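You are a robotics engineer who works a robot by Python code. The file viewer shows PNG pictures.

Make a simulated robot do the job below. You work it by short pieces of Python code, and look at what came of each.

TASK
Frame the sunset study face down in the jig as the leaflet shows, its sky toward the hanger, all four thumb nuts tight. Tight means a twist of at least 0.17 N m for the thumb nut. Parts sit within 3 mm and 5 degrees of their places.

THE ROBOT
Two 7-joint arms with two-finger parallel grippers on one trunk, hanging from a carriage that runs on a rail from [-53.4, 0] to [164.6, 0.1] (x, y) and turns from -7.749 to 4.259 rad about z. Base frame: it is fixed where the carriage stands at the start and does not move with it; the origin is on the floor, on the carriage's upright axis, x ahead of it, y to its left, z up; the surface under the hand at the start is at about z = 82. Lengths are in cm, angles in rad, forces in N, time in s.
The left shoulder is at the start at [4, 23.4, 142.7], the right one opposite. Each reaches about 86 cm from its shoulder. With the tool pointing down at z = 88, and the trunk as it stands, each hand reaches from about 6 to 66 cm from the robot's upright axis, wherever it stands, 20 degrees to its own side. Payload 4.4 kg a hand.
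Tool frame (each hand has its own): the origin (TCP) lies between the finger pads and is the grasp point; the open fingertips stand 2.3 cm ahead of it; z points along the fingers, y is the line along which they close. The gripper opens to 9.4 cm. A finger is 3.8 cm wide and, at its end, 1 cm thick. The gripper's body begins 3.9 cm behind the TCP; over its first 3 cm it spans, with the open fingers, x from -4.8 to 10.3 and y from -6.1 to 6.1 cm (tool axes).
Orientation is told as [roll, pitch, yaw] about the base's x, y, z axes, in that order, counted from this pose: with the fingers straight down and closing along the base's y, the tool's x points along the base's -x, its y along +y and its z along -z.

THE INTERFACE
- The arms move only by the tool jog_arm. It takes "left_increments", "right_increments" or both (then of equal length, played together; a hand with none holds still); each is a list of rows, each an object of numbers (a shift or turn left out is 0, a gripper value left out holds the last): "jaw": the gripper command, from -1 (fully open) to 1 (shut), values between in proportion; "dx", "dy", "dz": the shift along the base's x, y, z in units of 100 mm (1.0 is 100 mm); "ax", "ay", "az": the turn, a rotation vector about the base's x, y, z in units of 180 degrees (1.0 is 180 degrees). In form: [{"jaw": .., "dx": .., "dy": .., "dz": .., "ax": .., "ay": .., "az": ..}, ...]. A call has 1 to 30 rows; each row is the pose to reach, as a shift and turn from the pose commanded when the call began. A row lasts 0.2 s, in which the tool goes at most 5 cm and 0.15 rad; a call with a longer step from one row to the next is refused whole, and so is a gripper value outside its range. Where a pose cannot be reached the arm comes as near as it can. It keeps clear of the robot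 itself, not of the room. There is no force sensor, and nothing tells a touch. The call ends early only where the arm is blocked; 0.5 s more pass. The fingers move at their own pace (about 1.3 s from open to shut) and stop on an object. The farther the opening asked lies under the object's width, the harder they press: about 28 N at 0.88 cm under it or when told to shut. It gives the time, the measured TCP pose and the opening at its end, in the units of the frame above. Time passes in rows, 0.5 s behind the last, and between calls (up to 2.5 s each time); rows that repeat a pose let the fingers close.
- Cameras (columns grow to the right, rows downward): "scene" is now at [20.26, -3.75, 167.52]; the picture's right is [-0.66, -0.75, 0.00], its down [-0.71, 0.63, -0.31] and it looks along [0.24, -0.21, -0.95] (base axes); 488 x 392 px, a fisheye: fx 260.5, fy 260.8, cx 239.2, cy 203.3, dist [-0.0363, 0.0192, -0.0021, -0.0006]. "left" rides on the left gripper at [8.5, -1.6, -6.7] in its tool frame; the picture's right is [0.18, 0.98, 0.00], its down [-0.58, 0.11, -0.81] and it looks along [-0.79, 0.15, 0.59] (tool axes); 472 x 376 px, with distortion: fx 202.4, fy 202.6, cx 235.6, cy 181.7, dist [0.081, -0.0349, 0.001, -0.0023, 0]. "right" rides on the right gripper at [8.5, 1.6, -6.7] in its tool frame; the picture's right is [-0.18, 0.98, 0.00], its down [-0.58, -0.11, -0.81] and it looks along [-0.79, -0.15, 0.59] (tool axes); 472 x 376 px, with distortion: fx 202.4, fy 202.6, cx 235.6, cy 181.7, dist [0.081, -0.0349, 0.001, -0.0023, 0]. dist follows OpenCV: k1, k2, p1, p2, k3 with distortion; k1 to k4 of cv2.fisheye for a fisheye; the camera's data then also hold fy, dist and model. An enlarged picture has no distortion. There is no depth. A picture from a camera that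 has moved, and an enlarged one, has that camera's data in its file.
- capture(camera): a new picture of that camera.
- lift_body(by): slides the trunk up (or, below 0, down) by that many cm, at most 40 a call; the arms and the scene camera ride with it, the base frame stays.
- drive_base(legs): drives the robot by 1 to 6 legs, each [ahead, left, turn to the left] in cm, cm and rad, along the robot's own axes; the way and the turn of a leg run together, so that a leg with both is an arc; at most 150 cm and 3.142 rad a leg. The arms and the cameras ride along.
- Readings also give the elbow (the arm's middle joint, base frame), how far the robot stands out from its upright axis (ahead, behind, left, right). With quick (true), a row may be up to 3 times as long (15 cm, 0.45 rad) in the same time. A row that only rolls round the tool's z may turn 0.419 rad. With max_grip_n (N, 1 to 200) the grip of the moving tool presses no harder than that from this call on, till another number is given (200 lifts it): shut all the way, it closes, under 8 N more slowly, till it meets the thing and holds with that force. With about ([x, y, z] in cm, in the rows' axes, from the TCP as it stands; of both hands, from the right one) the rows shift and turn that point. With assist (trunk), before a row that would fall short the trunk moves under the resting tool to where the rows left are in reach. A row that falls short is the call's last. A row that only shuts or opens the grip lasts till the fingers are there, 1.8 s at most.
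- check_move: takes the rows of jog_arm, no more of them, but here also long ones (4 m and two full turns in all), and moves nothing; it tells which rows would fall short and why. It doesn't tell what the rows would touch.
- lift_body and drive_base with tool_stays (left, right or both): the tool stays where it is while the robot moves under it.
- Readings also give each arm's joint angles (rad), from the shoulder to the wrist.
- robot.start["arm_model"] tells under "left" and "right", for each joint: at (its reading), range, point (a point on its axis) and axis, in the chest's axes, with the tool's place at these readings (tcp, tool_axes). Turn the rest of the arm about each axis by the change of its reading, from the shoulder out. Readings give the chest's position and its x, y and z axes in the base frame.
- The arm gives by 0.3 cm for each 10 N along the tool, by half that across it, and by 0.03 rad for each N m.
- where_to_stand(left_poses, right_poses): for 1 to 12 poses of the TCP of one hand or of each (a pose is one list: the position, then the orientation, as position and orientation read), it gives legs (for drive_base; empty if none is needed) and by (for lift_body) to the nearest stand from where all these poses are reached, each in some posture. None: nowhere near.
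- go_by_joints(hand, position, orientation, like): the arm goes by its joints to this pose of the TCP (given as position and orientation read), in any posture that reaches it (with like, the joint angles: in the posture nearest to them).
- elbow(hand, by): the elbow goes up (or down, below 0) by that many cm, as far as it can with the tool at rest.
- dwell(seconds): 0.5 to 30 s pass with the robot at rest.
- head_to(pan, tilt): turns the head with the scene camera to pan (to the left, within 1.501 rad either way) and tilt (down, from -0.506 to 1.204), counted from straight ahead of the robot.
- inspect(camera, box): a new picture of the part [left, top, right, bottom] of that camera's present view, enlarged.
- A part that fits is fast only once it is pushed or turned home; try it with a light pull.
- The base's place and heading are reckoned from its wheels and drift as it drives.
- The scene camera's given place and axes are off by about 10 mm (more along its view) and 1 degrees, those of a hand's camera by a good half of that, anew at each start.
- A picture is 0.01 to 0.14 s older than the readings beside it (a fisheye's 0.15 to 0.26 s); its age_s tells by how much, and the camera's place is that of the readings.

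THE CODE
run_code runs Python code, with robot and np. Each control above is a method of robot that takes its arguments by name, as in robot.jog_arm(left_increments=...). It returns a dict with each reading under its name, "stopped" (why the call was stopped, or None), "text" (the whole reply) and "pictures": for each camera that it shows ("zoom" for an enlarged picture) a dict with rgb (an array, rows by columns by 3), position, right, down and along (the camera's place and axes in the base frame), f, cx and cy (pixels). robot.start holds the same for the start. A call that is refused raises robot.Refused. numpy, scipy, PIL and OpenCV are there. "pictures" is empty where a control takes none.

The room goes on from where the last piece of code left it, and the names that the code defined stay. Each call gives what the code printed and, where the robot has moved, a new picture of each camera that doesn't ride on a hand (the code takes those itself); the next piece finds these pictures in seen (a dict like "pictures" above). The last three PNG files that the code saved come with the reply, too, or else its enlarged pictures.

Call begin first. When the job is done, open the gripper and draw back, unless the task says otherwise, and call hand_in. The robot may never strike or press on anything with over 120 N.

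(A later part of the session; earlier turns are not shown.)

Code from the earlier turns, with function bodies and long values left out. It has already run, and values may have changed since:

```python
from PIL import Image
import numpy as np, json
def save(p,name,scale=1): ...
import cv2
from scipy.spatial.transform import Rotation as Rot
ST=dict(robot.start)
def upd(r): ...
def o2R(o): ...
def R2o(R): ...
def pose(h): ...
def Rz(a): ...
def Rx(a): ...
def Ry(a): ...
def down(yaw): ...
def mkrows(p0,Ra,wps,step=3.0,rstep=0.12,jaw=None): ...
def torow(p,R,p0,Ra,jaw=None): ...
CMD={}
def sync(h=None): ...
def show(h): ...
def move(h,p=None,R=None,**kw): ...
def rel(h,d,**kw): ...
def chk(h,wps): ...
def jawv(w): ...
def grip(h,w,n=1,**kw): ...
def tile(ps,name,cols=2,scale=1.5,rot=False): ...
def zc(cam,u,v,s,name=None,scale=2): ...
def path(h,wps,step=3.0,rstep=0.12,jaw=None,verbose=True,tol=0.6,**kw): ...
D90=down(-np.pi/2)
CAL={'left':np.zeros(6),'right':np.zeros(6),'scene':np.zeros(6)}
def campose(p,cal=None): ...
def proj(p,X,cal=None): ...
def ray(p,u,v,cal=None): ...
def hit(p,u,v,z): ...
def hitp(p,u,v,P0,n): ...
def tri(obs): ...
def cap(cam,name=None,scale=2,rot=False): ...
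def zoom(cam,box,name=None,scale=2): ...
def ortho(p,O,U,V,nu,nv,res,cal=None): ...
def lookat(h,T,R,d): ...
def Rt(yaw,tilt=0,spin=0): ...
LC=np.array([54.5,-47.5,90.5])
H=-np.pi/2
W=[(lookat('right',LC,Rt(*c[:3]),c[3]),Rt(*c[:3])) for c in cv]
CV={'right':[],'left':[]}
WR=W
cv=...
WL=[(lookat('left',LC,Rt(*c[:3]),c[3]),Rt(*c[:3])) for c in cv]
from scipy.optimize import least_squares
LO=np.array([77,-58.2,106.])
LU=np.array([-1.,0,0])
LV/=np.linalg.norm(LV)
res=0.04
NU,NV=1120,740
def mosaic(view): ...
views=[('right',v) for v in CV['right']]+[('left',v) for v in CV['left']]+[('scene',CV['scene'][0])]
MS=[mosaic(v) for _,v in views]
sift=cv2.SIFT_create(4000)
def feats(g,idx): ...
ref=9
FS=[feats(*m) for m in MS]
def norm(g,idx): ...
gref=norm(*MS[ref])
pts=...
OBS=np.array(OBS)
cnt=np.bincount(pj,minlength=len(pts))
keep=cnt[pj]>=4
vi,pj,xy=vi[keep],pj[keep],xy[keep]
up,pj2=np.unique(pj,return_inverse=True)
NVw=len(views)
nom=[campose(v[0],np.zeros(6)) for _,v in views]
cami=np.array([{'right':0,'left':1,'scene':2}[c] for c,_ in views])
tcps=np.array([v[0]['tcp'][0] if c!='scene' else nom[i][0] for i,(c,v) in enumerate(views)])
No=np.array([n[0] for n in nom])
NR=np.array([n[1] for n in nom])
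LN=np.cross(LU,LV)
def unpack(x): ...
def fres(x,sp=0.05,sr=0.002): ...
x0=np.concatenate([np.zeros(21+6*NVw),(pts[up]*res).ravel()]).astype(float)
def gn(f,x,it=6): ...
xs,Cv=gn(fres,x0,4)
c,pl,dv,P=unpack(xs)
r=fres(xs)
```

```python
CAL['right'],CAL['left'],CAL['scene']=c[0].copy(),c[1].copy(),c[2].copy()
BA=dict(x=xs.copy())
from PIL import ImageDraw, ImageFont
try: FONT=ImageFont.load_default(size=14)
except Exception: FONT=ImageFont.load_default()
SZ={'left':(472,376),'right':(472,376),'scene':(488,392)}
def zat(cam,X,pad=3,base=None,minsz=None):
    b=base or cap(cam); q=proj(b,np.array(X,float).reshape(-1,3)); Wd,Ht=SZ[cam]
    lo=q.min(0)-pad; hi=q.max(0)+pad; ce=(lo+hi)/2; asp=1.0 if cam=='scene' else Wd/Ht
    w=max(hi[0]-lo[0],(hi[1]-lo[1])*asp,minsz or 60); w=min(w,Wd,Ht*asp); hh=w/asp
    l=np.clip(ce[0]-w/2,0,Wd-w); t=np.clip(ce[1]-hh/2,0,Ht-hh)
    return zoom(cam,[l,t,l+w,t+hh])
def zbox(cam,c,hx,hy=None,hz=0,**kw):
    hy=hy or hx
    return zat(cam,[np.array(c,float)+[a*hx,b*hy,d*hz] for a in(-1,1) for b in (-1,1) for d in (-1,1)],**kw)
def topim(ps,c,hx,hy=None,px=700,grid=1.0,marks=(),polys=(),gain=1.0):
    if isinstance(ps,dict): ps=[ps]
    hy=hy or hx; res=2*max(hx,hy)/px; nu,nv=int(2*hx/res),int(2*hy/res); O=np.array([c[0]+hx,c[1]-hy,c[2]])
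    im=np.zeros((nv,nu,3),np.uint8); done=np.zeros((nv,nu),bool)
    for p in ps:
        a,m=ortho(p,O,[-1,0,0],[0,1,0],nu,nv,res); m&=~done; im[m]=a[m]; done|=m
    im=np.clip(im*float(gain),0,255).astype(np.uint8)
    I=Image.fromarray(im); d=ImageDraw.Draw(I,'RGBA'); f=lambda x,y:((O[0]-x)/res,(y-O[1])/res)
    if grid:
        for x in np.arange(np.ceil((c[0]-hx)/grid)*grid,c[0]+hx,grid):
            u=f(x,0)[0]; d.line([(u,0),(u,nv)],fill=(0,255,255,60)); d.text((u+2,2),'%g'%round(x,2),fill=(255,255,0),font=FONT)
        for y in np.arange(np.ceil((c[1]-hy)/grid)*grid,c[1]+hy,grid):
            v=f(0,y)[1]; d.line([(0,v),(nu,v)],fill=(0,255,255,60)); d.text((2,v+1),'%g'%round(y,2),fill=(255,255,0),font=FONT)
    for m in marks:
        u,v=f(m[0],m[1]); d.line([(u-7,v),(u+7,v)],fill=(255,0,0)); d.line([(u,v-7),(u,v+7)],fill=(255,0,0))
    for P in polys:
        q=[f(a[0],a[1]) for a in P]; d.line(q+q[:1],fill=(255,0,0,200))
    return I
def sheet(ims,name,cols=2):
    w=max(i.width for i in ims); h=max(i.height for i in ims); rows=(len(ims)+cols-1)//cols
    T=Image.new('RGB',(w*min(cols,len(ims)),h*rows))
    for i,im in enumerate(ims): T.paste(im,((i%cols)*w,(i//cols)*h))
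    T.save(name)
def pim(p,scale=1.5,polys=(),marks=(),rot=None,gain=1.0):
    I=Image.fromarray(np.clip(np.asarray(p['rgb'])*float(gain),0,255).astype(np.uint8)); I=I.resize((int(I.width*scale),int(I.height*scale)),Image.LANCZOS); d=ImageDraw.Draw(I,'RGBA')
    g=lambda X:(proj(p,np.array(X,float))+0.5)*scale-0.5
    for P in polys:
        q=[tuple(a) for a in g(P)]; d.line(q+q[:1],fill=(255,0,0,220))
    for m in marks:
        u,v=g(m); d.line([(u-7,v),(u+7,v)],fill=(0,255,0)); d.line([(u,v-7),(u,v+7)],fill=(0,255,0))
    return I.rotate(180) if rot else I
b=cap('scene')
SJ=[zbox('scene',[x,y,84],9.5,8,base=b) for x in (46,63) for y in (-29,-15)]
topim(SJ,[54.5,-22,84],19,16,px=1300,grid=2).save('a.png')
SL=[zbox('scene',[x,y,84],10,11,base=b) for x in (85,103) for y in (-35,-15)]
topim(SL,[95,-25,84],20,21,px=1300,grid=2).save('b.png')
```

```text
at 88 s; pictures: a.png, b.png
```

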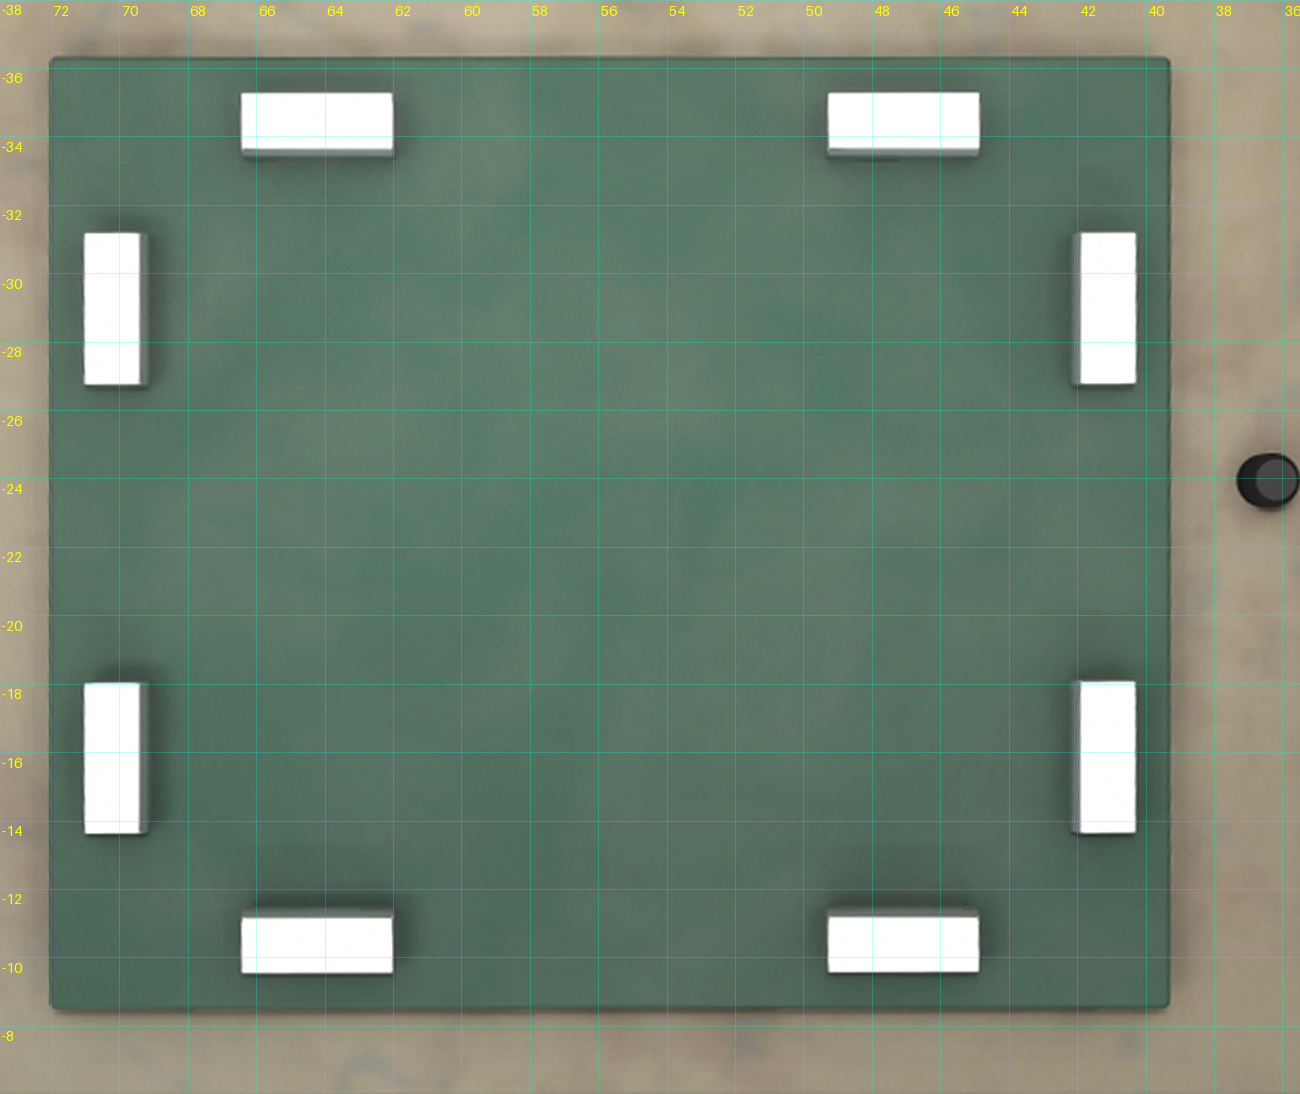

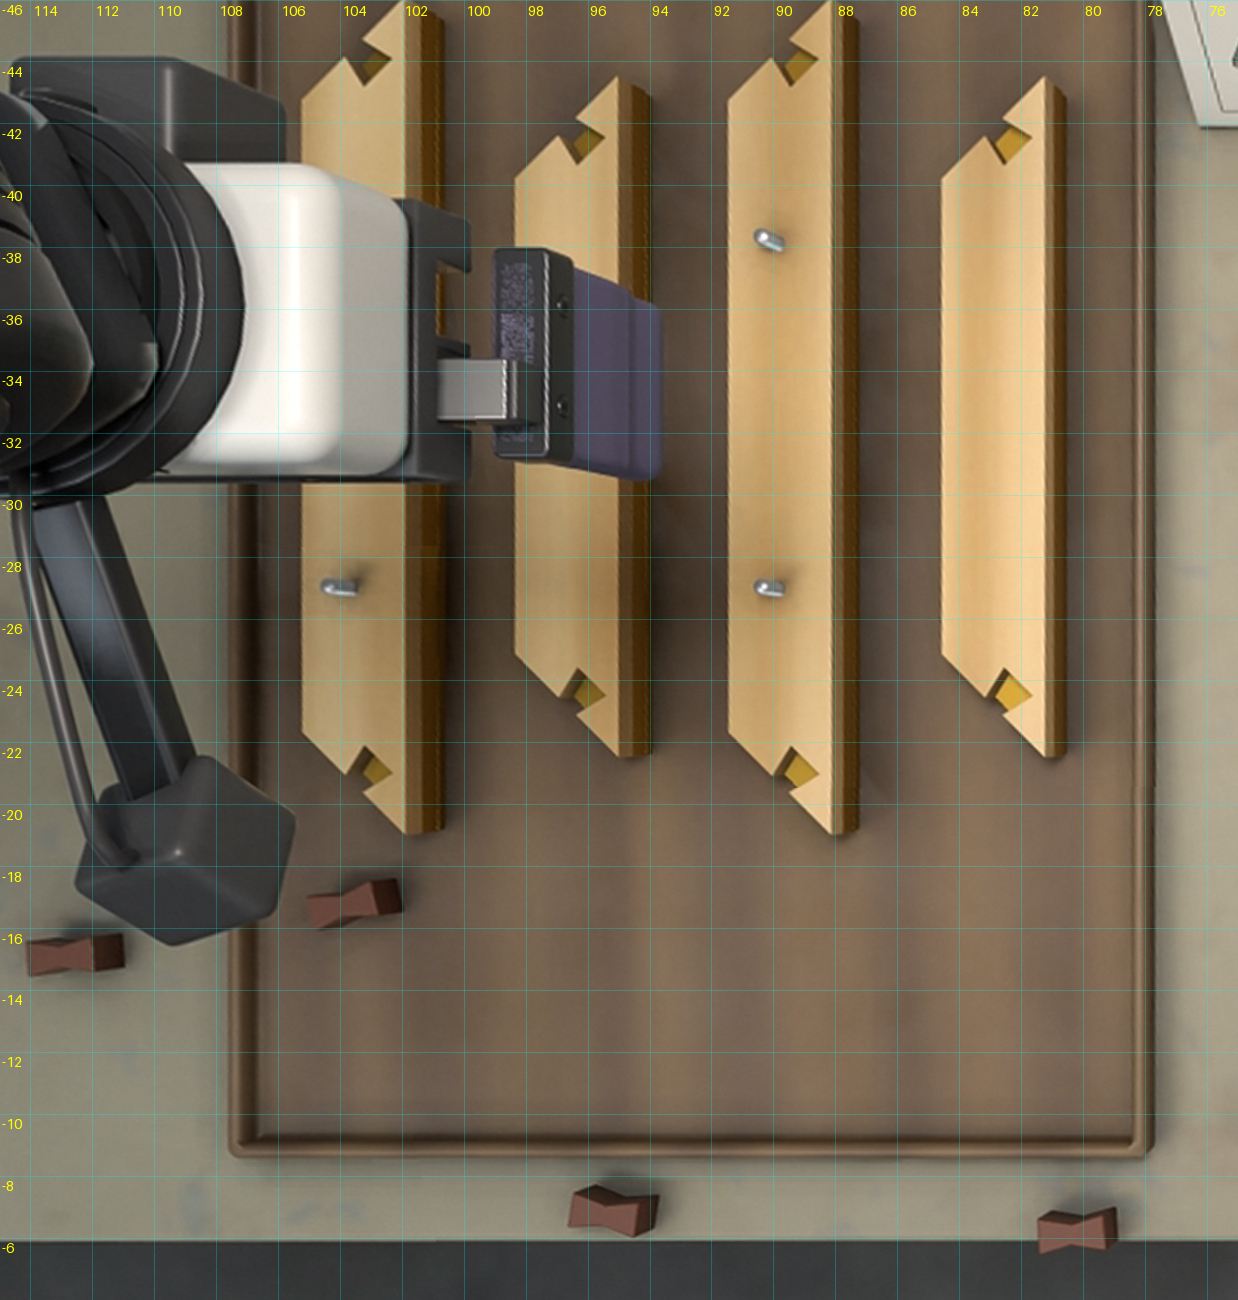

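```python
STOP=[(64.25,-34.45,2.2,.8),(47.1,-34.45,2.2,.8),(64.25,-10.35,2.2,.8),(47.1,-10.35,2.2,.8),(70.2,-29,.8,2.2),(70.2,-15.85,.8,2.2),(41.1,-29,.8,2.2),(41.1,-15.85,.8,2.2)]
JV=[]
def visible(b,X,cam):
    u,v=proj(b,np.array(X,float))
    o,R=campose(b)
    if (np.array(X)-o)@R[:,2]<=1: return False
    return 15<u<457 and 10<v<(215 if 195<u<300 else 100)
path('left',[([70,-28,108],D90)])
for (T,R,d) in [([66,-31,84],Rt(H),22),([66,-13,84],Rt(H+0.9,0.1),22),([66,-22,84],Rt(H-np.pi/2),26)]:
    w=lookat('left',T,R,d); print(w.round(1)); chk('left',[(w,R)])
```

```text
left p [ 69.96 -27.58 107.93] o [ 0.     0.001 -1.568] w 9.42 q [ 0.82  0.76 -1.48  2.41  0.89 -1.67  1.59] t 89.5
[ 65.7 -29.7  96.9]
every row is in reach
[ 63.8 -11.6  96.7]
every row is in reach
[ 69.1 -21.4 100.4]
every row is in reach
at 89 s; pictures: scene
```

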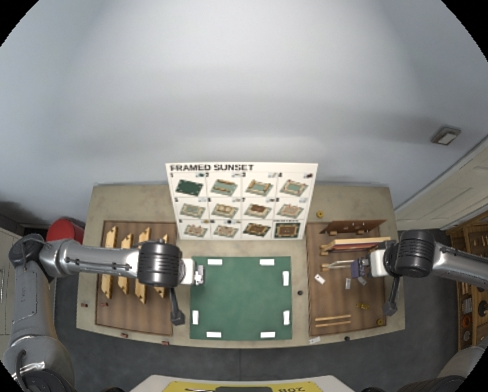

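```python
def goyaw(h,p,yaw,y0,tilt=0,**kw):
    # go by explicit yaw interpolation
    n=max(1,int(np.ceil(abs(yaw-y0)/1.5))); p0=CMD[h][0]; p=np.array(p,float)
    return path(h,[(p0+(p-p0)*i/n,Rt(y0+(yaw-y0)*i/n,tilt)) for i in range(1,n+1)],**kw)
def jigview(h):
    upd(robot.dwell(seconds=0.5)); b=cap(h); out={}
    for k,s in enumerate(STOP):
        cs=[[s[0]+a*s[2],s[1]+bb*s[3],84] for a in(-1,1) for bb in(-1,1)]
        if all(visible(b,x,h) for x in cs): out[k]=zbox(h,[s[0],s[1],83.8],s[2]+.6,s[3]+.6,0.8,base=b)
    JV.append((h,out)); print(h,list(out))
y=H
for (T,yaw,d) in [([66,-31,84],H,22),([66,-15,84],H,22),([67,-13,84],-0.7,22),([66,-30,84],-np.pi,22),([66,-14,84],-np.pi,22),([66,-14,84],-1.5*np.pi,22),([46,-14,84],-1.5*np.pi,24),([46,-14,84],-np.pi,24),([46,-30,84],-np.pi,24),([46,-30,84],H,24)]:
    goyaw('left',lookat('left',T,Rt(yaw),d),yaw,y,verbose=False); y=yaw; jigview('left')
path('left',[([70,-28,106],D90),([90,-26,106],D90)])
ims=[pim(p,0.7) for h,o in JV for k,p in o.items()]; sheet(ims,'a.png',5)
```

```text
left [0, 4]
left [4, 5]
left [5]
left [0, 1, 6]
left [4, 7]
left [2]
left [2, 3, 7]
left [3, 7]
left [1, 6]
left [1, 6]
left p [ 89.68 -25.77 105.9 ] o [-0.005  0.003 -1.57 ] w 9.42 q [ 0.28  1.37 -0.99  2.39  0.91 -1.28  1.05] t 122.5
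at 122 s; pictures: scene, a.png
```

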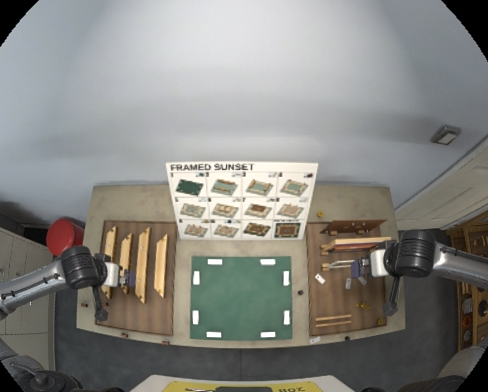

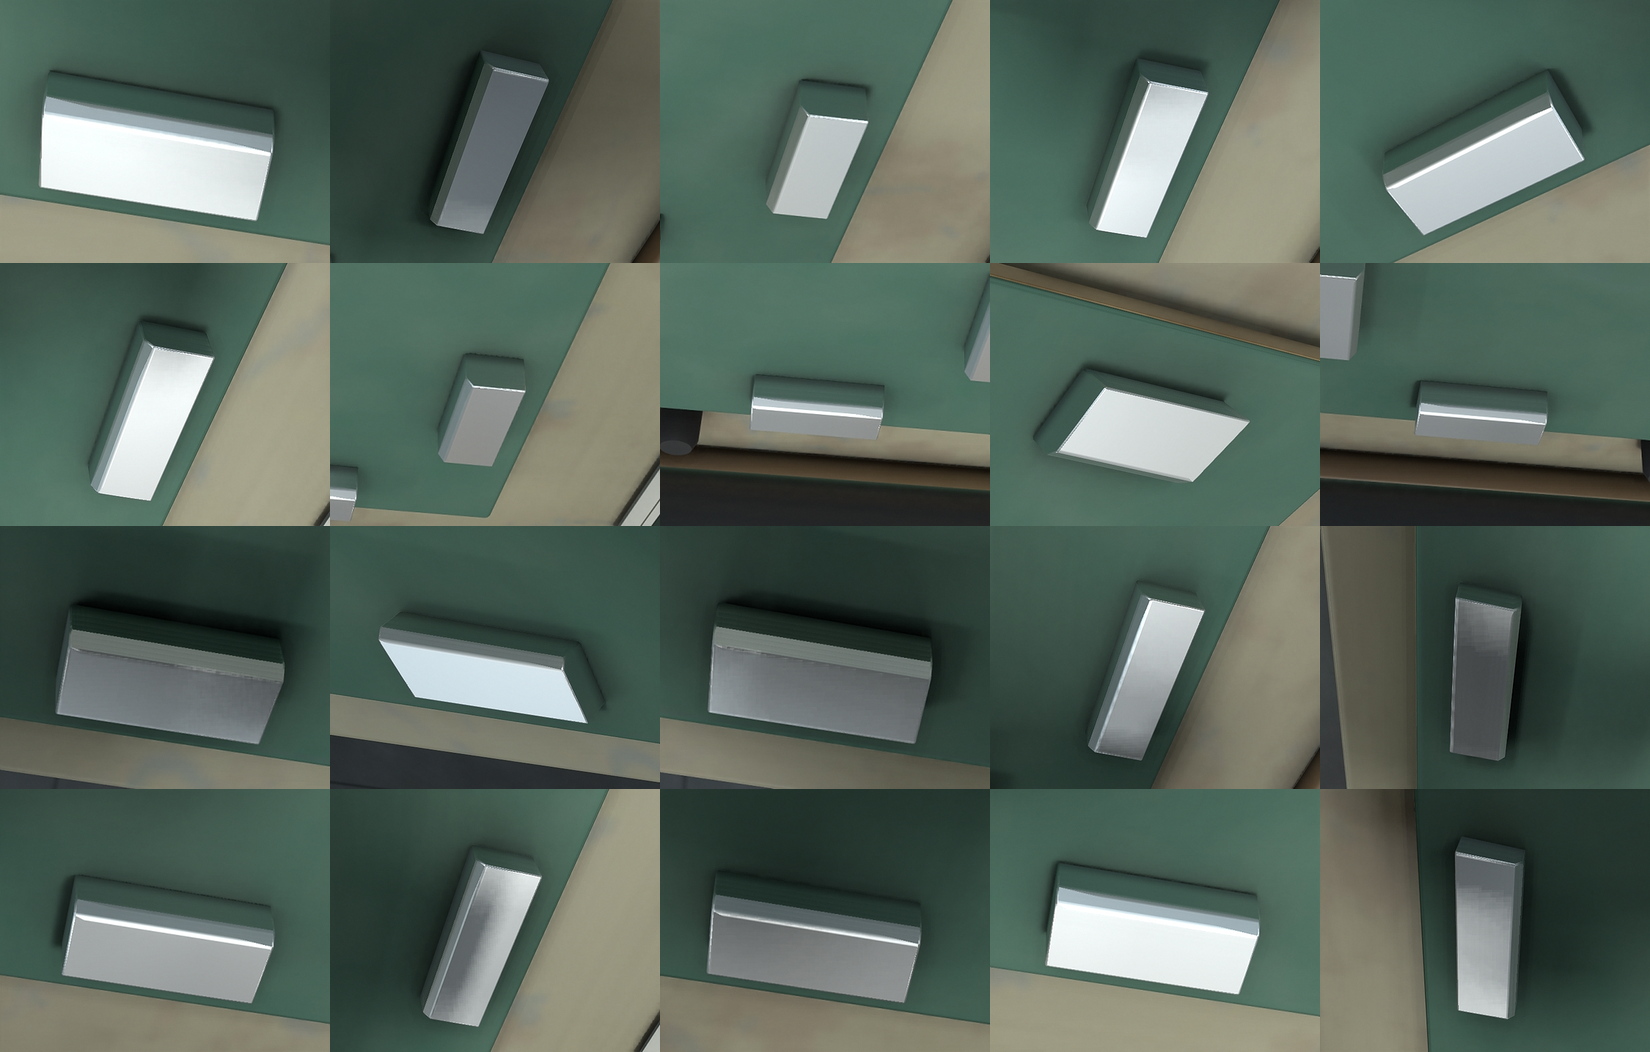

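```python
path('right',[([44,-26,110],D90)]); y=H
for (T,yaw,d) in [([45,-31,84],H,22),([45,-15,84],H,22),([44,-13,84],-2.4,22),([45,-30,84],0,22),([45,-14,84],0,22),([45,-14,84],0.5*np.pi,22),([65,-14,84],0.5*np.pi,24),([65,-14,84],0,24),([65,-30,84],0,24),([65,-30,84],H,24)]:
    goyaw('right',lookat('right',T,Rt(yaw),d),yaw,y,verbose=False); y=yaw; jigview('right')
path('right',[([44,-26,110],D90),([22,-22,110],D90)])
def rect(x,y,hx,hy,z): return np.array([[x-hx,y-hy,z],[x+hx,y-hy,z],[x+hx,y+hy,z],[x-hx,y+hy,z]])
ims=[pim(p,0.7,polys=[rect(*STOP[k],84)]) for h,o in JV[10:] for k,p in o.items()]; sheet(ims,'a.png',5)
```

```text
STOPPED None err 14.7 0.005
right p [ 29.5  -27.65 111.75] o [ 0.002  0.004 -1.573] w 9.42 q [ 1.2   1.17 -1.78  2.51  1.04 -1.38  1.41] t 123.4
Traceback (most recent call last):
  File "code23", line 2, in <module>
    path('right',[([44,-26,110],D90)]); y=H
    ~~~~^^^^^^^^^^^^^^^^^^^^^^^^^^^^^^
  File "code12", line 17, in path
    print('STOPPED',r['stopped'],'err',round(e,2),round(ea,3)); show(h); sync(h); raise RuntimeError('short')
                                                                                  ^^^^^^^^^^^^^^^^^^^^^^^^^^^
RuntimeError: short
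at 123 s; pictures: scene
```

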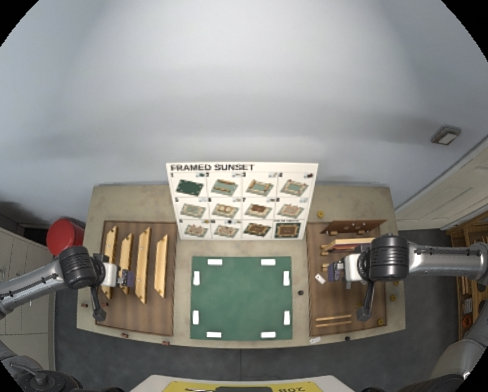

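```python
r=upd(robot.lift_body(by=5)); sync(); print(ST['chest position'])
path('right',[([44,-28,110],D90)]); y=H
for (T,yaw,d) in [([45,-31,84],H,22),([45,-15,84],H,22),([44,-13,84],-2.4,22),([45,-30,84],0,22),([45,-14,84],0,22),([45,-14,84],0.5*np.pi,22),([65,-14,84],0.5*np.pi,24),([65,-14,84],0,24),([65,-30,84],0,24),([65,-30,84],H,24)]:
    goyaw('right',lookat('right',T,Rt(yaw),d),yaw,y,verbose=False); y=yaw; jigview('right')
path('right',[([44,-26,108],D90),([22,-22,108],D90)])
def rect(x,y,hx,hy,z): return np.array([[x-hx,y-hy,z],[x+hx,y-hy,z],[x+hx,y+hy,z],[x-hx,y+hy,z]])
ims=[pim(p,0.7,polys=[rect(*STOP[k],84)]) for h,o in JV[10:] for k,p in o.items()]; sheet(ims,'a.png',5)
```

```text
[55.56, 0.04, 147.47]
right p [ 43.91 -27.89 109.87] o [-0.002  0.    -1.565] w 9.42 q [ 1.06  0.65 -1.82  2.31  0.89 -1.46  1.74] t 126.2
right [1, 6]
right [1, 6, 7]
right [7]
right [0, 1, 4]
right [2, 3, 5, 6]
right [3, 7]
right [2, 3, 5]
right [2, 5]
right [0, 4]
right [0, 4]
right p [ 22.18 -21.67 108.11] o [-0.002 -0.002 -1.57 ] w 9.42 q [-0.13  1.3  -0.71  2.41  0.74 -1.29  1.05] t 158.9
at 159 s; pictures: scene, a.png
```

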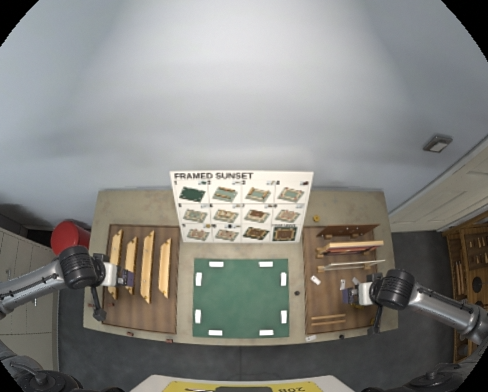

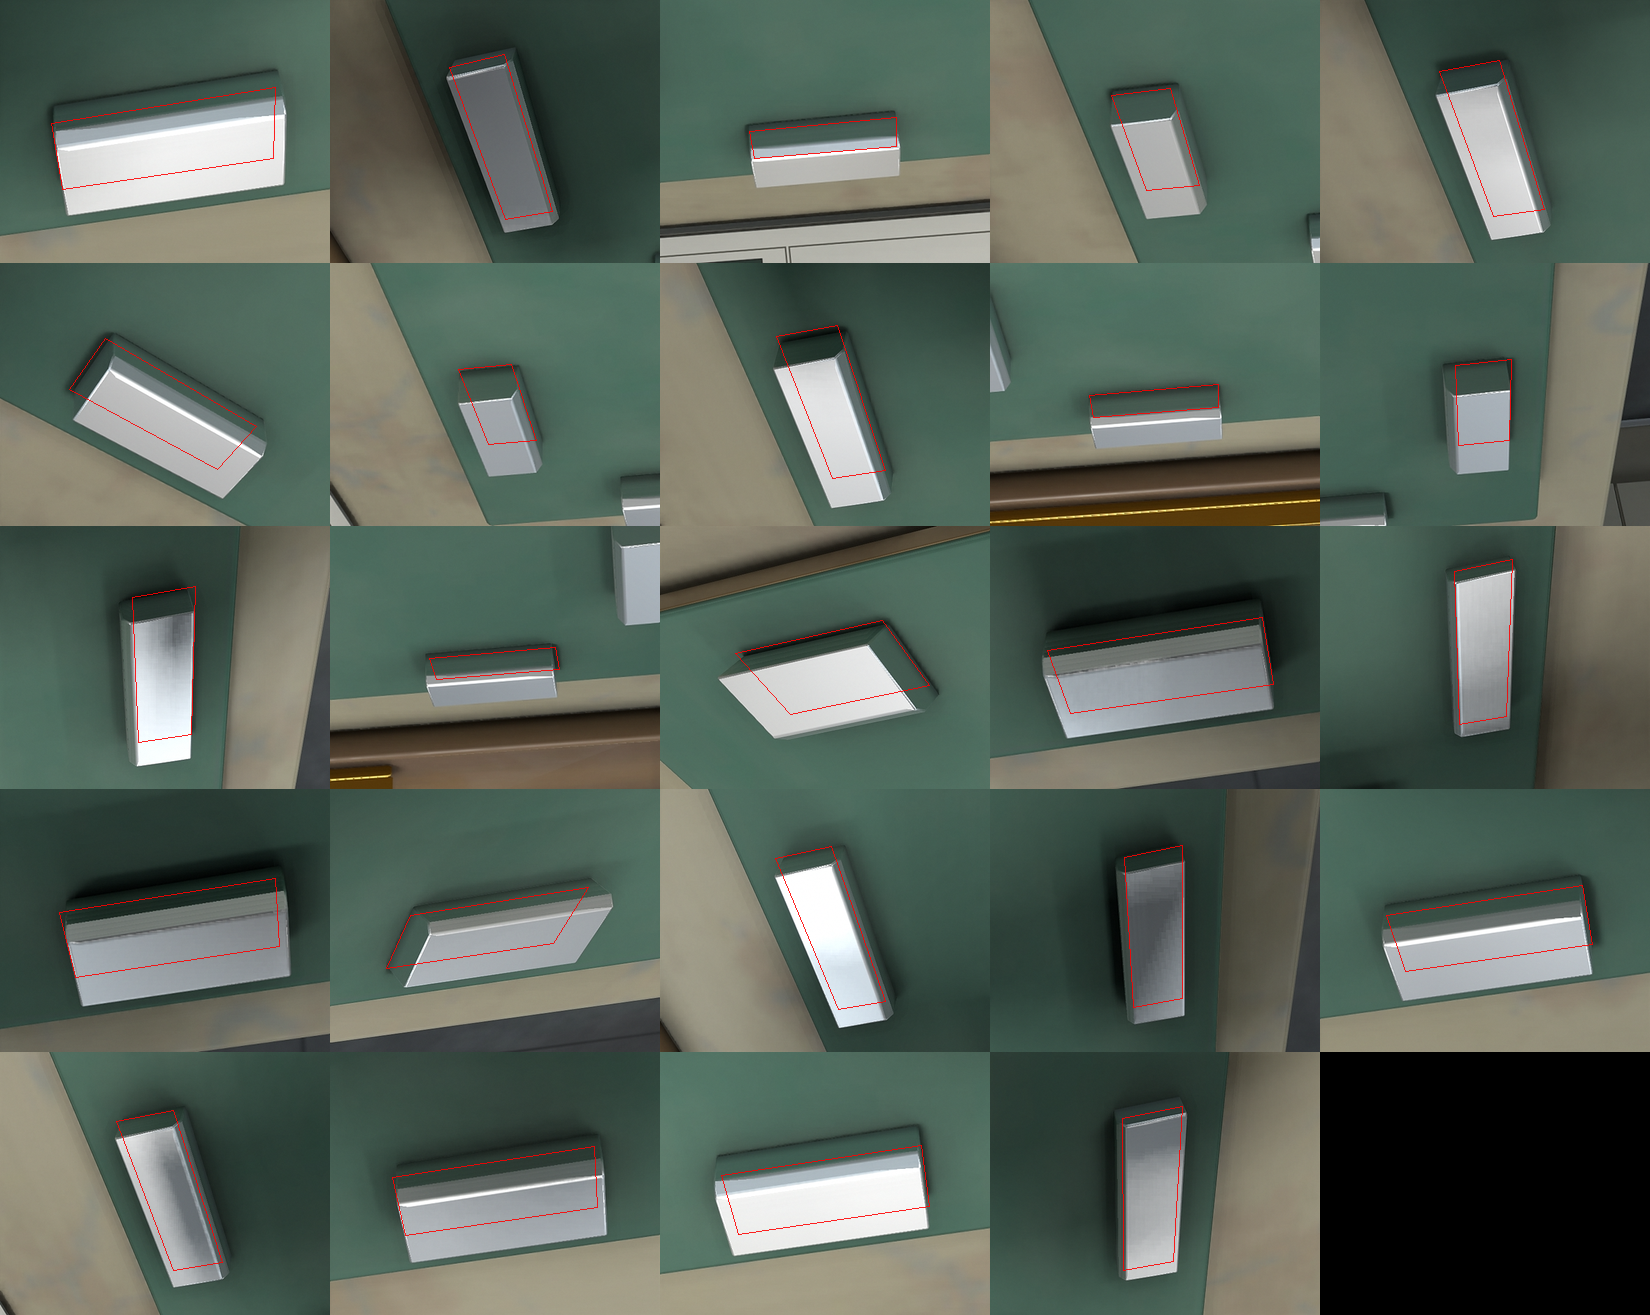

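```python
from scipy.ndimage import map_coordinates, gaussian_filter1d
def findedge(p,A,B,w=10,nsub=2,lo=0.12,hi=0.88,thr=3.0,sign=0,chan=None):
    A=np.array(A,float);B=np.array(B,float); im=np.asarray(p['rgb']).astype(np.float32); Ht,Wd=im.shape[:2]; out=[]
    if chan is not None: im=(im@np.array(chan,np.float32))[...,None]
    for k in range(nsub):
        s0=lo+(hi-lo)*k/nsub; s1=lo+(hi-lo)*(k+1)/nsub
        q=proj(p,A+np.linspace(s0,s1,15)[:,None]*(B-A)); t=q[-1]-q[0]; L=np.linalg.norm(t)
        if L<3: continue
        n=np.array([-t[1],t[0]])/L; off=np.arange(-w-3,w+3.01,0.5)
        G=q[:,None,:]+off[None,:,None]*n
        if G[...,0].min()<0 or G[...,1].min()<0 or G[...,0].max()>Wd-1 or G[...,1].max()>Ht-1: continue
        pr=np.stack([map_coordinates(im[...,c],[G[...,1],G[...,0]],order=1).mean(0) for c in range(im.shape[2])],-1)
        g=gaussian_filter1d(pr,2.0,axis=0,order=1)*2
        g=np.sqrt((g**2).mean(-1)) if sign==0 else sign*g.mean(-1)
        j=np.argmax(g[6:-6])+6
        if g[j]<thr or j in(6,len(g)-7): continue
        dj=0.5*(g[j-1]-g[j+1])/(g[j-1]-2*g[j]+g[j+1]-1e-9)
        out.append(((s0+s1)/2,q[7]+n*(off[j]+dj*0.5),n,g[j]))
    return out
def stopsegs(m,k):
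    cx,cy,th,z,a,b,px,py,hl=m; sx,sy=[(1,-1),(-1,-1),(1,1),(-1,1),(1,-1),(1,1),(-1,-1),(-1,1)][k]
    if k<4: f=lambda l,o:[sx*(px+l*hl),sy*(b-o)]
    else: f=lambda l,o:[sx*(a-o),sy*(py+l*hl)]
    P=np.array([[f(-1,0),f(1,0)],[f(-1,0),f(-1,1.5)],[f(1,0),f(1,1.5)]])
    P=P@Rz(th)[:2,:2].T+[cx,cy]
    return np.concatenate([P,np.full((3,2,1),z)],-1)
m0=np.array([55.66,-22.4,0,85.1,15.15,12.7,8.45,6.48,2.2])
b=cap('scene'); SJ2={k:zbox('scene',[s[0],s[1],85],4,base=b) for k,s in enumerate(STOP)}
JVall=JV+[('scene',SJ2)]
def getE(m,w):
    E=[]
    for i,(h,o) in enumerate(JVall):
        for k,p in o.items():
            for e,(A,B) in enumerate(stopsegs(m,k)):
                for s,q,n,g in findedge(p,A,B,w=w if h!='scene' else 5,chan=[1,-0.5,0.5],thr=2): E.append((i,k,e,s,(q[0]-p['cx'])/p['f'],(q[1]-p['cy'])/p['f'],n[0],n[1]))
    return np.array(E)
jn=[campose(list(o.values())[0],np.zeros(6)) for h,o in JVall]; Jo=np.array([n[0] for n in jn]); JR=np.array([n[1] for n in jn])
Jc=np.array([{'right':0,'left':1,'scene':2}[h] for h,o in JVall]); Jt=np.array([list(o.values())[0]['tcp'][0] if h!='scene' else Jo[i] for i,(h,o) in enumerate(JVall)])
NJ=len(JVall); c0=BA['x'][:18].copy(); Lc=np.linalg.cholesky(np.linalg.inv(Cv[:18,:18])).T
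def f2(x):
    c=x[:18].reshape(3,6); m=x[18:27]; dv=x[27:].reshape(-1,6)
    o=Jo+np.einsum('nij,nj->ni',JR,c[Jc,:3]); R=JR@Rot.from_rotvec(c[Jc,3:]).as_matrix(); Rd=Rot.from_rotvec(dv[:,3:]).as_matrix()
    o=Jt+dv[:,:3]+np.einsum('nij,nj->ni',Rd,o-Jt); R=Rd@R
    SG=np.array([stopsegs(m,k) for k in range(8)]); i,k,e=E[:,:3].astype(int).T
    X=SG[k,e,0]+E[:,3:4]*(SG[k,e,1]-SG[k,e,0]); Xc=np.einsum('nji,nj->ni',R[i],X-o[i])
    r=((Xc[:,:2]/Xc[:,2:]-E[:,4:6])*E[:,6:8]).sum(1)/np.where(Jc[i]==2,0.0003,0.001)
    return np.concatenate([r,(dv[:,:3]/0.05).ravel(),(dv[:,3:]/0.0013).ravel(),Lc@(x[:18]-c0)])
x2=np.concatenate([c0,m0,np.zeros(6*NJ)])
for w in (14,8):
    E=getE(x2[18:27],w); sol=least_squares(f2,x2,loss='soft_l1',f_scale=2.0,x_scale='jac'); x2=sol.x
    print(len(E),np.median(np.abs(sol.fun[:len(E)])),x2[18:27].round(3)); print(x2[:18].reshape(3,6).round(4))
    for h,cc in zip(('right','left','scene'),x2[:18].reshape(3,6)): CAL[h]=cc.copy()
print(np.sqrt(np.diag(np.linalg.inv(sol.jac.T@sol.jac)))[:27].round(4)); print(x2[27:].reshape(-1,6).round(4))
ims=[pim(p,0.7,polys=list(stopsegs(x2[18:27],k))) for h,o in JVall[:10] for k,p in o.items()]; sheet(ims,'a.png',5)
```

```text
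311 0.24142841699553436 [ 55.652 -22.348   0.002  85.116  15.221  12.726   8.5     6.498   2.185]
[[-0.1826 -0.1754  0.3531 -0.0024  0.0007 -0.0092]
 [-0.5968  0.1775  0.332  -0.0003  0.0083  0.0061]
 [-0.4493 -0.488  -0.8207 -0.0005 -0.0064 -0.0072]]
306 0.2370790336482238 [ 55.653 -22.349   0.002  85.118  15.22   12.725   8.5     6.497   2.185]
[[-0.1826 -0.1759  0.3551 -0.0025  0.0007 -0.0092]
 [-0.5964  0.1772  0.3336 -0.0003  0.0083  0.0061]
 [-0.4492 -0.488  -0.8157 -0.0005 -0.0064 -0.0072]]
[0.0238 0.0546 0.0446 0.0008 0.0011 0.0009 0.0258 0.0548 0.0453 0.0009 0.0012 0.0009 0.082  0.092  0.1282 0.0015 0.0014 0.0015 0.0149 0.015  0.001  0.0664
 0.0169 0.0146 0.0094 0.0078 0.0031]
[[ 0.0148  0.0536 -0.0495  0.0003  0.0003  0.0008]
 [-0.0563 -0.0343 -0.0295  0.0004  0.0005 -0.0009]
 [-0.0576  0.0136 -0.0749  0.0004  0.0006 -0.0001]
 [-0.0716 -0.0276  0.0535 -0.0005  0.0006  0.0002]
 [ 0.0478 -0.0218 -0.0389  0.0005 -0.0002  0.001 ]
 [ 0.0616  0.0337  0.0488  0.0004 -0.0003 -0.0002]
 [-0.0184 -0.0049  0.0265  0.0001  0.0007  0.0004]
 [-0.0336  0.0013 -0.086   0.0001 -0.0001 -0.0005]
 [ 0.1039 -0.0789  0.006  -0.0007 -0.0007  0.0001]
 [ 0.0621 -0.0811  0.0544 -0.0006 -0.0004  0.0007]
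 [-0.0197 -0.0179  0.0143 -0.0001  0.0002  0.0002]
 [ 0.0327 -0.0397 -0.013   0.0004 -0.      0.0005]
 [ 0.0258  0.0362 -0.0317  0.0003 -0.0003 -0.    ]
 [-0.0637  0.0914 -0.0581  0.0005  0.0013  0.0009]
 [ 0.0147  0.0515  0.0006  0.001   0.0004  0.    ]
 [ 0.0585  0.0609  0.0912  0.0007 -0.0002 -0.0003]
 [ 0.0474  0.0043  0.0182  0.0002 -0.0007 -0.0007]
 [-0.0428  0.0088 -0.013   0.0001  0.0004 -0.0002]
 [-0.0245  0.0296  0.0322  0.0003 -0.0001 -0.0001]
 [-0.0588 -0.0854  0.0201 -0.0005  0.0004 -0.0006]
 [-0.0049 -0.0048  0.0198  0.0001  0.0002  0.    ]]
at 159 s; pictures: a.png
```

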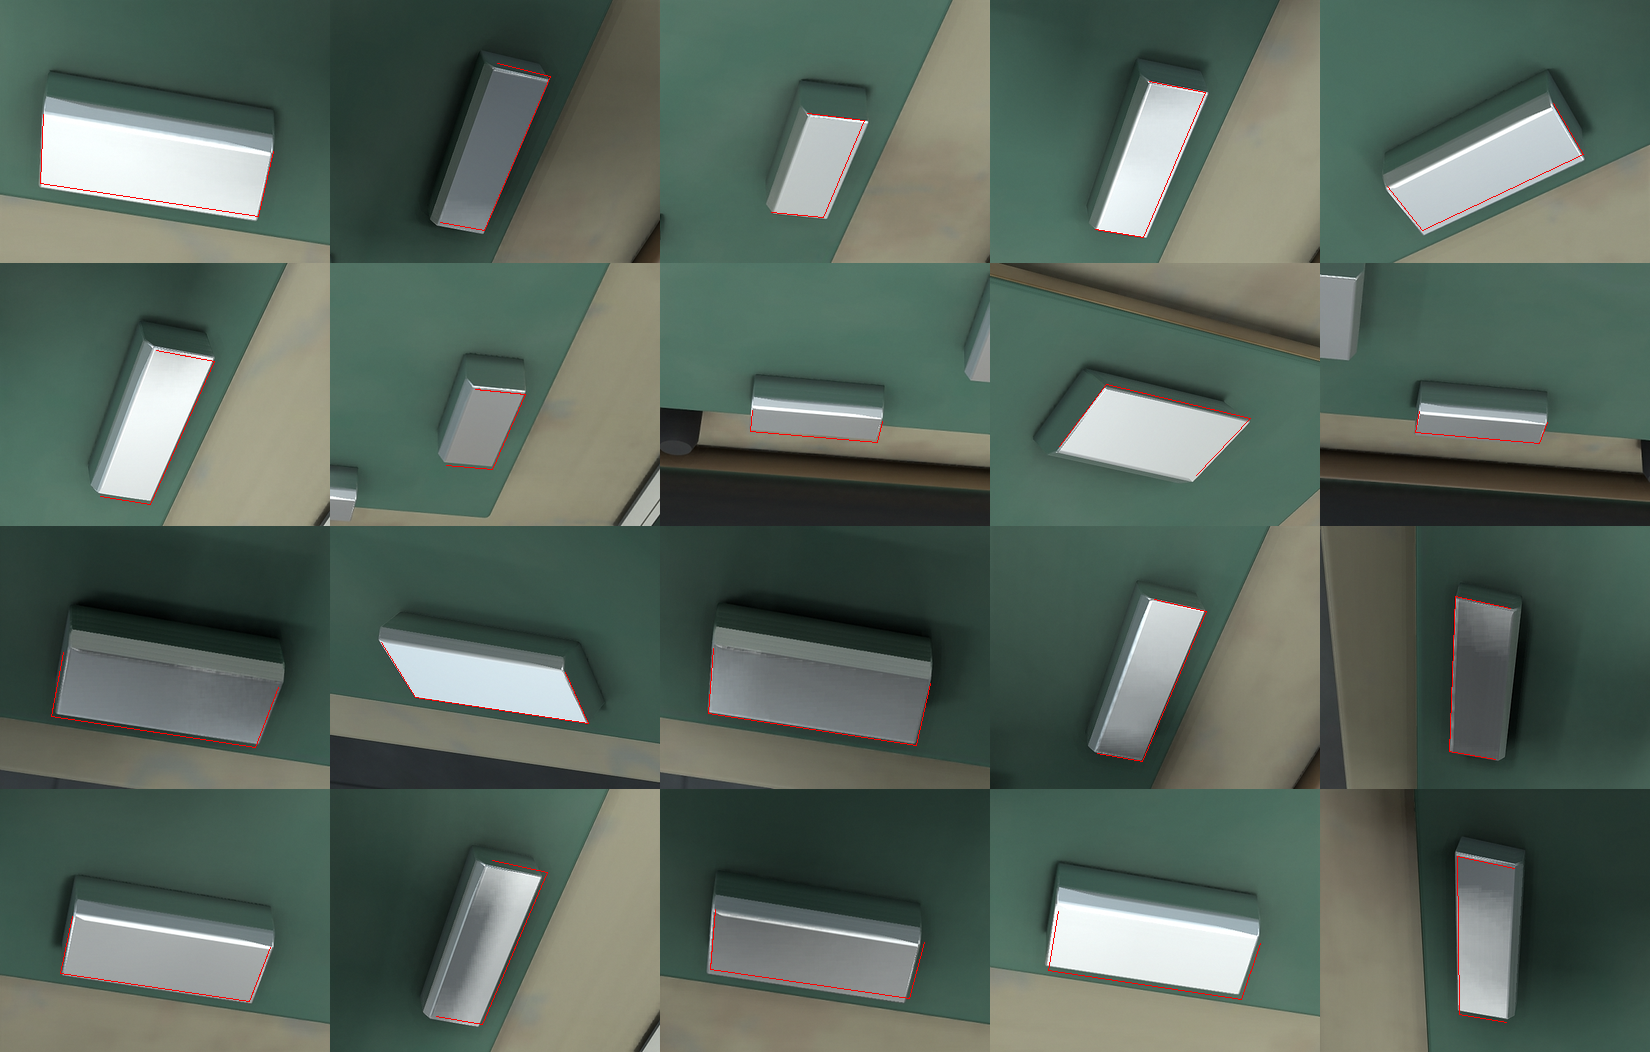

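```python
JIG=x2[18:27].copy(); JC=JIG[:2].copy(); JTH=JIG[2]
def campose(p,cal=None):
    Rn=np.stack([p['right'],p['down'],p['along']],1).astype(float)
    U,_,Vt=np.linalg.svd(Rn); Rn=U@Vt
    c=CAL[p['cam']] if cal is None else cal
    o,R=np.array(p['position'],float)+Rn@c[:3], Rn@Rot.from_rotvec(c[3:]).as_matrix()
    if 'dv' in p and cal is None:
        t=p['tcp'][0] if 'tcp' in p else o; Rd=Rot.from_rotvec(p['dv'][3:]).as_matrix(); o=t+p['dv'][:3]+Rd@(o-t); R=Rd@R
    return o,R
for (h,o),dv in zip(JVall,x2[27:].reshape(-1,6)):
    for p in o.values(): p['dv']=dv
def planeim(p,C,U,V,hu,hv=None,px=700,grid=0.5,lab=(0,0),gain=1.0,polys=(),marks=()):
    # U: image right, V: image up ; labels = lab + local coords
    hv=hv or hu; U=np.array(U,float);V=np.array(V,float); res=2*max(hu,hv)/px; nu,nv=int(2*hu/res),int(2*hv/res)
    im,m=ortho(p,np.array(C,float)-hu*U+hv*V,U,-V,nu,nv,res)
    I=Image.fromarray(np.clip(im*float(gain),0,255).astype(np.uint8)); d=ImageDraw.Draw(I,'RGBA')
    for x in np.arange(np.ceil((lab[0]-hu)/grid)*grid,lab[0]+hu,grid):
        u=(x-lab[0]+hu)/res; d.line([(u,0),(u,nv)],fill=(0,255,255,60)); d.text((u+2,2),'%g'%round(x,2),fill=(255,255,0),font=FONT)
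    for y in np.arange(np.ceil((lab[1]-hv)/grid)*grid,lab[1]+hv,grid):
        v=(hv-(y-lab[1]))/res; d.line([(0,v),(nu,v)],fill=(0,255,255,60)); d.text((2,v+1),'%g'%round(y,2),fill=(255,255,0),font=FONT)
    f=lambda X:((hu+(np.array(X)-C)@U)/res,(hv-(np.array(X)-C)@V)/res)
    for P in polys:
        q=[f(a) for a in P]; d.line(q+q[:1],fill=(255,0,0,200))
    for mm in marks:
        u,v=f(mm); d.line([(u-7,v),(u+7,v)],fill=(255,0,0)); d.line([(u,v-7),(u,v+7)],fill=(255,0,0))
    return I
def J(x,y,z): return np.array([*(Rz(JTH)[:2,:2]@[x,y]+JC),z])
ims=[planeim(JV[1][1][4],J(14.3,-6.5+2.19,84.6),[1,0,0],[0,0,1],1.5,lab=(14.3,84.6),grid=0.25,gain=1.5),
     planeim(JV[3][1][1],J(-8.5+2.19,-11.8,84.6),[0,1,0],[0,0,1],1.5,lab=(-11.8,84.6),grid=0.25,gain=1.5)]
sheet(ims,'a.png')
path('left',[([86,-28,100],D90)])
upd(robot.dwell(seconds=0.5)); b=cap('left','b.png',2,rot=True)
```

```text
left p [ 85.96 -28.03 100.11] o [ 0.007 -0.003 -1.571] w 9.42 q [ 0.24  1.07 -1.07  2.11  0.7  -1.27  1.02] t 160.1
at 161 s; pictures: scene, a.png, b.png
```

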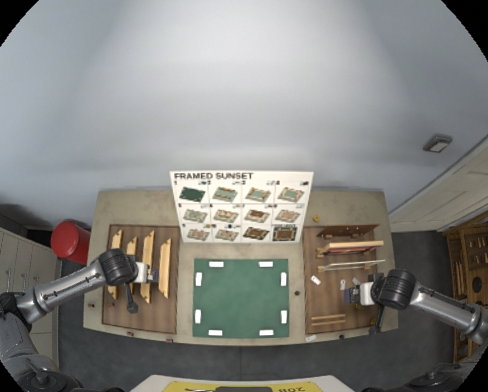

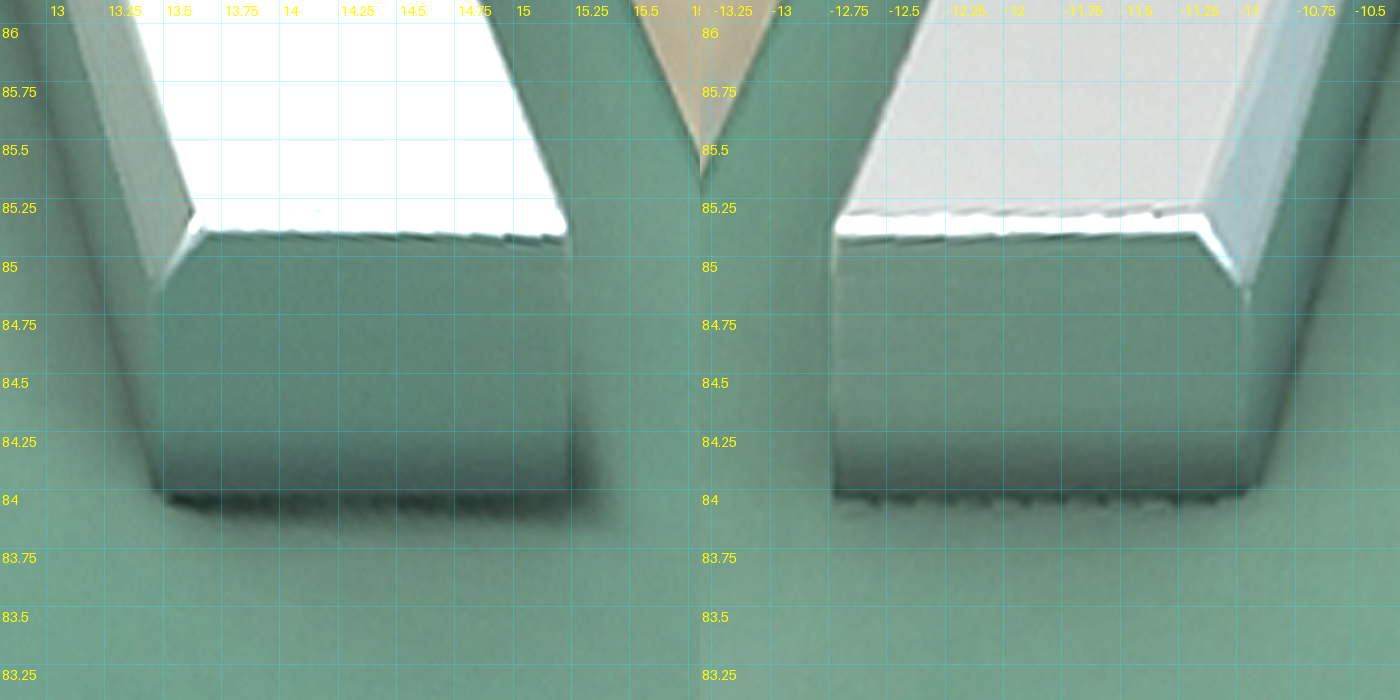

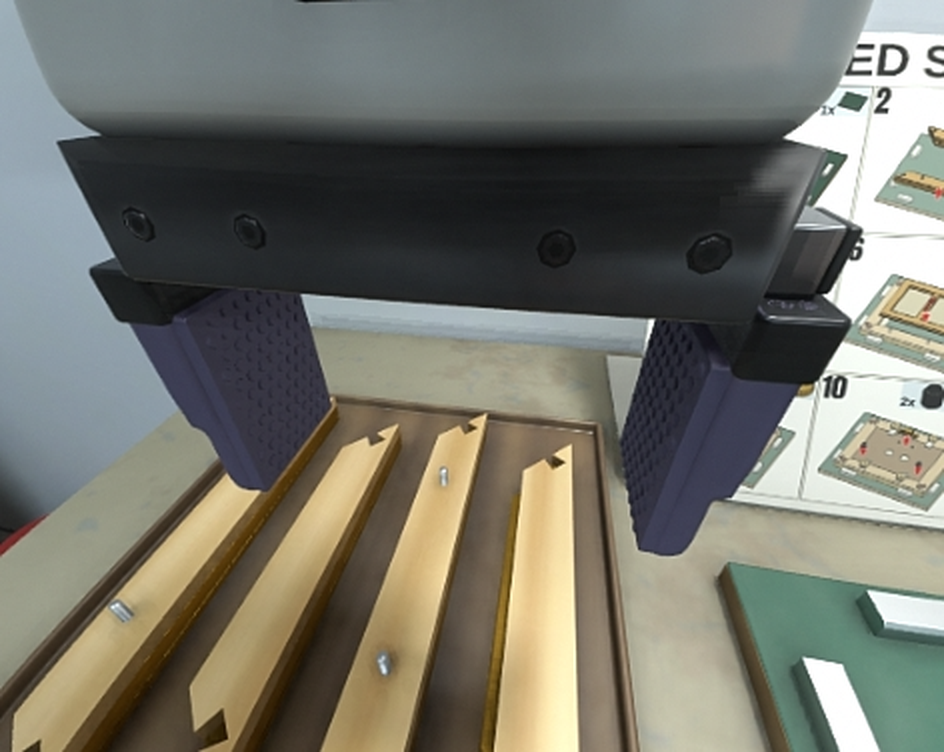

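```python
RV=[]
RX=[81.5,88.3,95.1,101.9]
def railview(T,R,d,pts,hs=3):
    move('left',lookat('left',T,R,d),R,verbose=False); upd(robot.dwell(seconds=0.5)); b=cap('left')
    o=[zbox('left',q,hs,hs,1,base=b) for q in pts]; RV.append(o); return o
railview([86,-22,84.5],Rt(H,0.45),20,[[82.5,-23,84],[89,-21,84]])
railview([100,-22,84.5],Rt(H,0.2),20,[[96,-23,84],[102.5,-21,84]])
railview([100,-42,84.5],Rt(H,0.0),21,[[96,-41,84],[102.5,-43,84]])
railview([88,-42,84.5],Rt(H,0.0),24,[[82.5,-41,84],[89,-43,84]])
sheet([pim(p,1.0,rot=True) for o in RV for p in o],'a.png',4)
```

```text
at 170 s; pictures: scene, a.png
```

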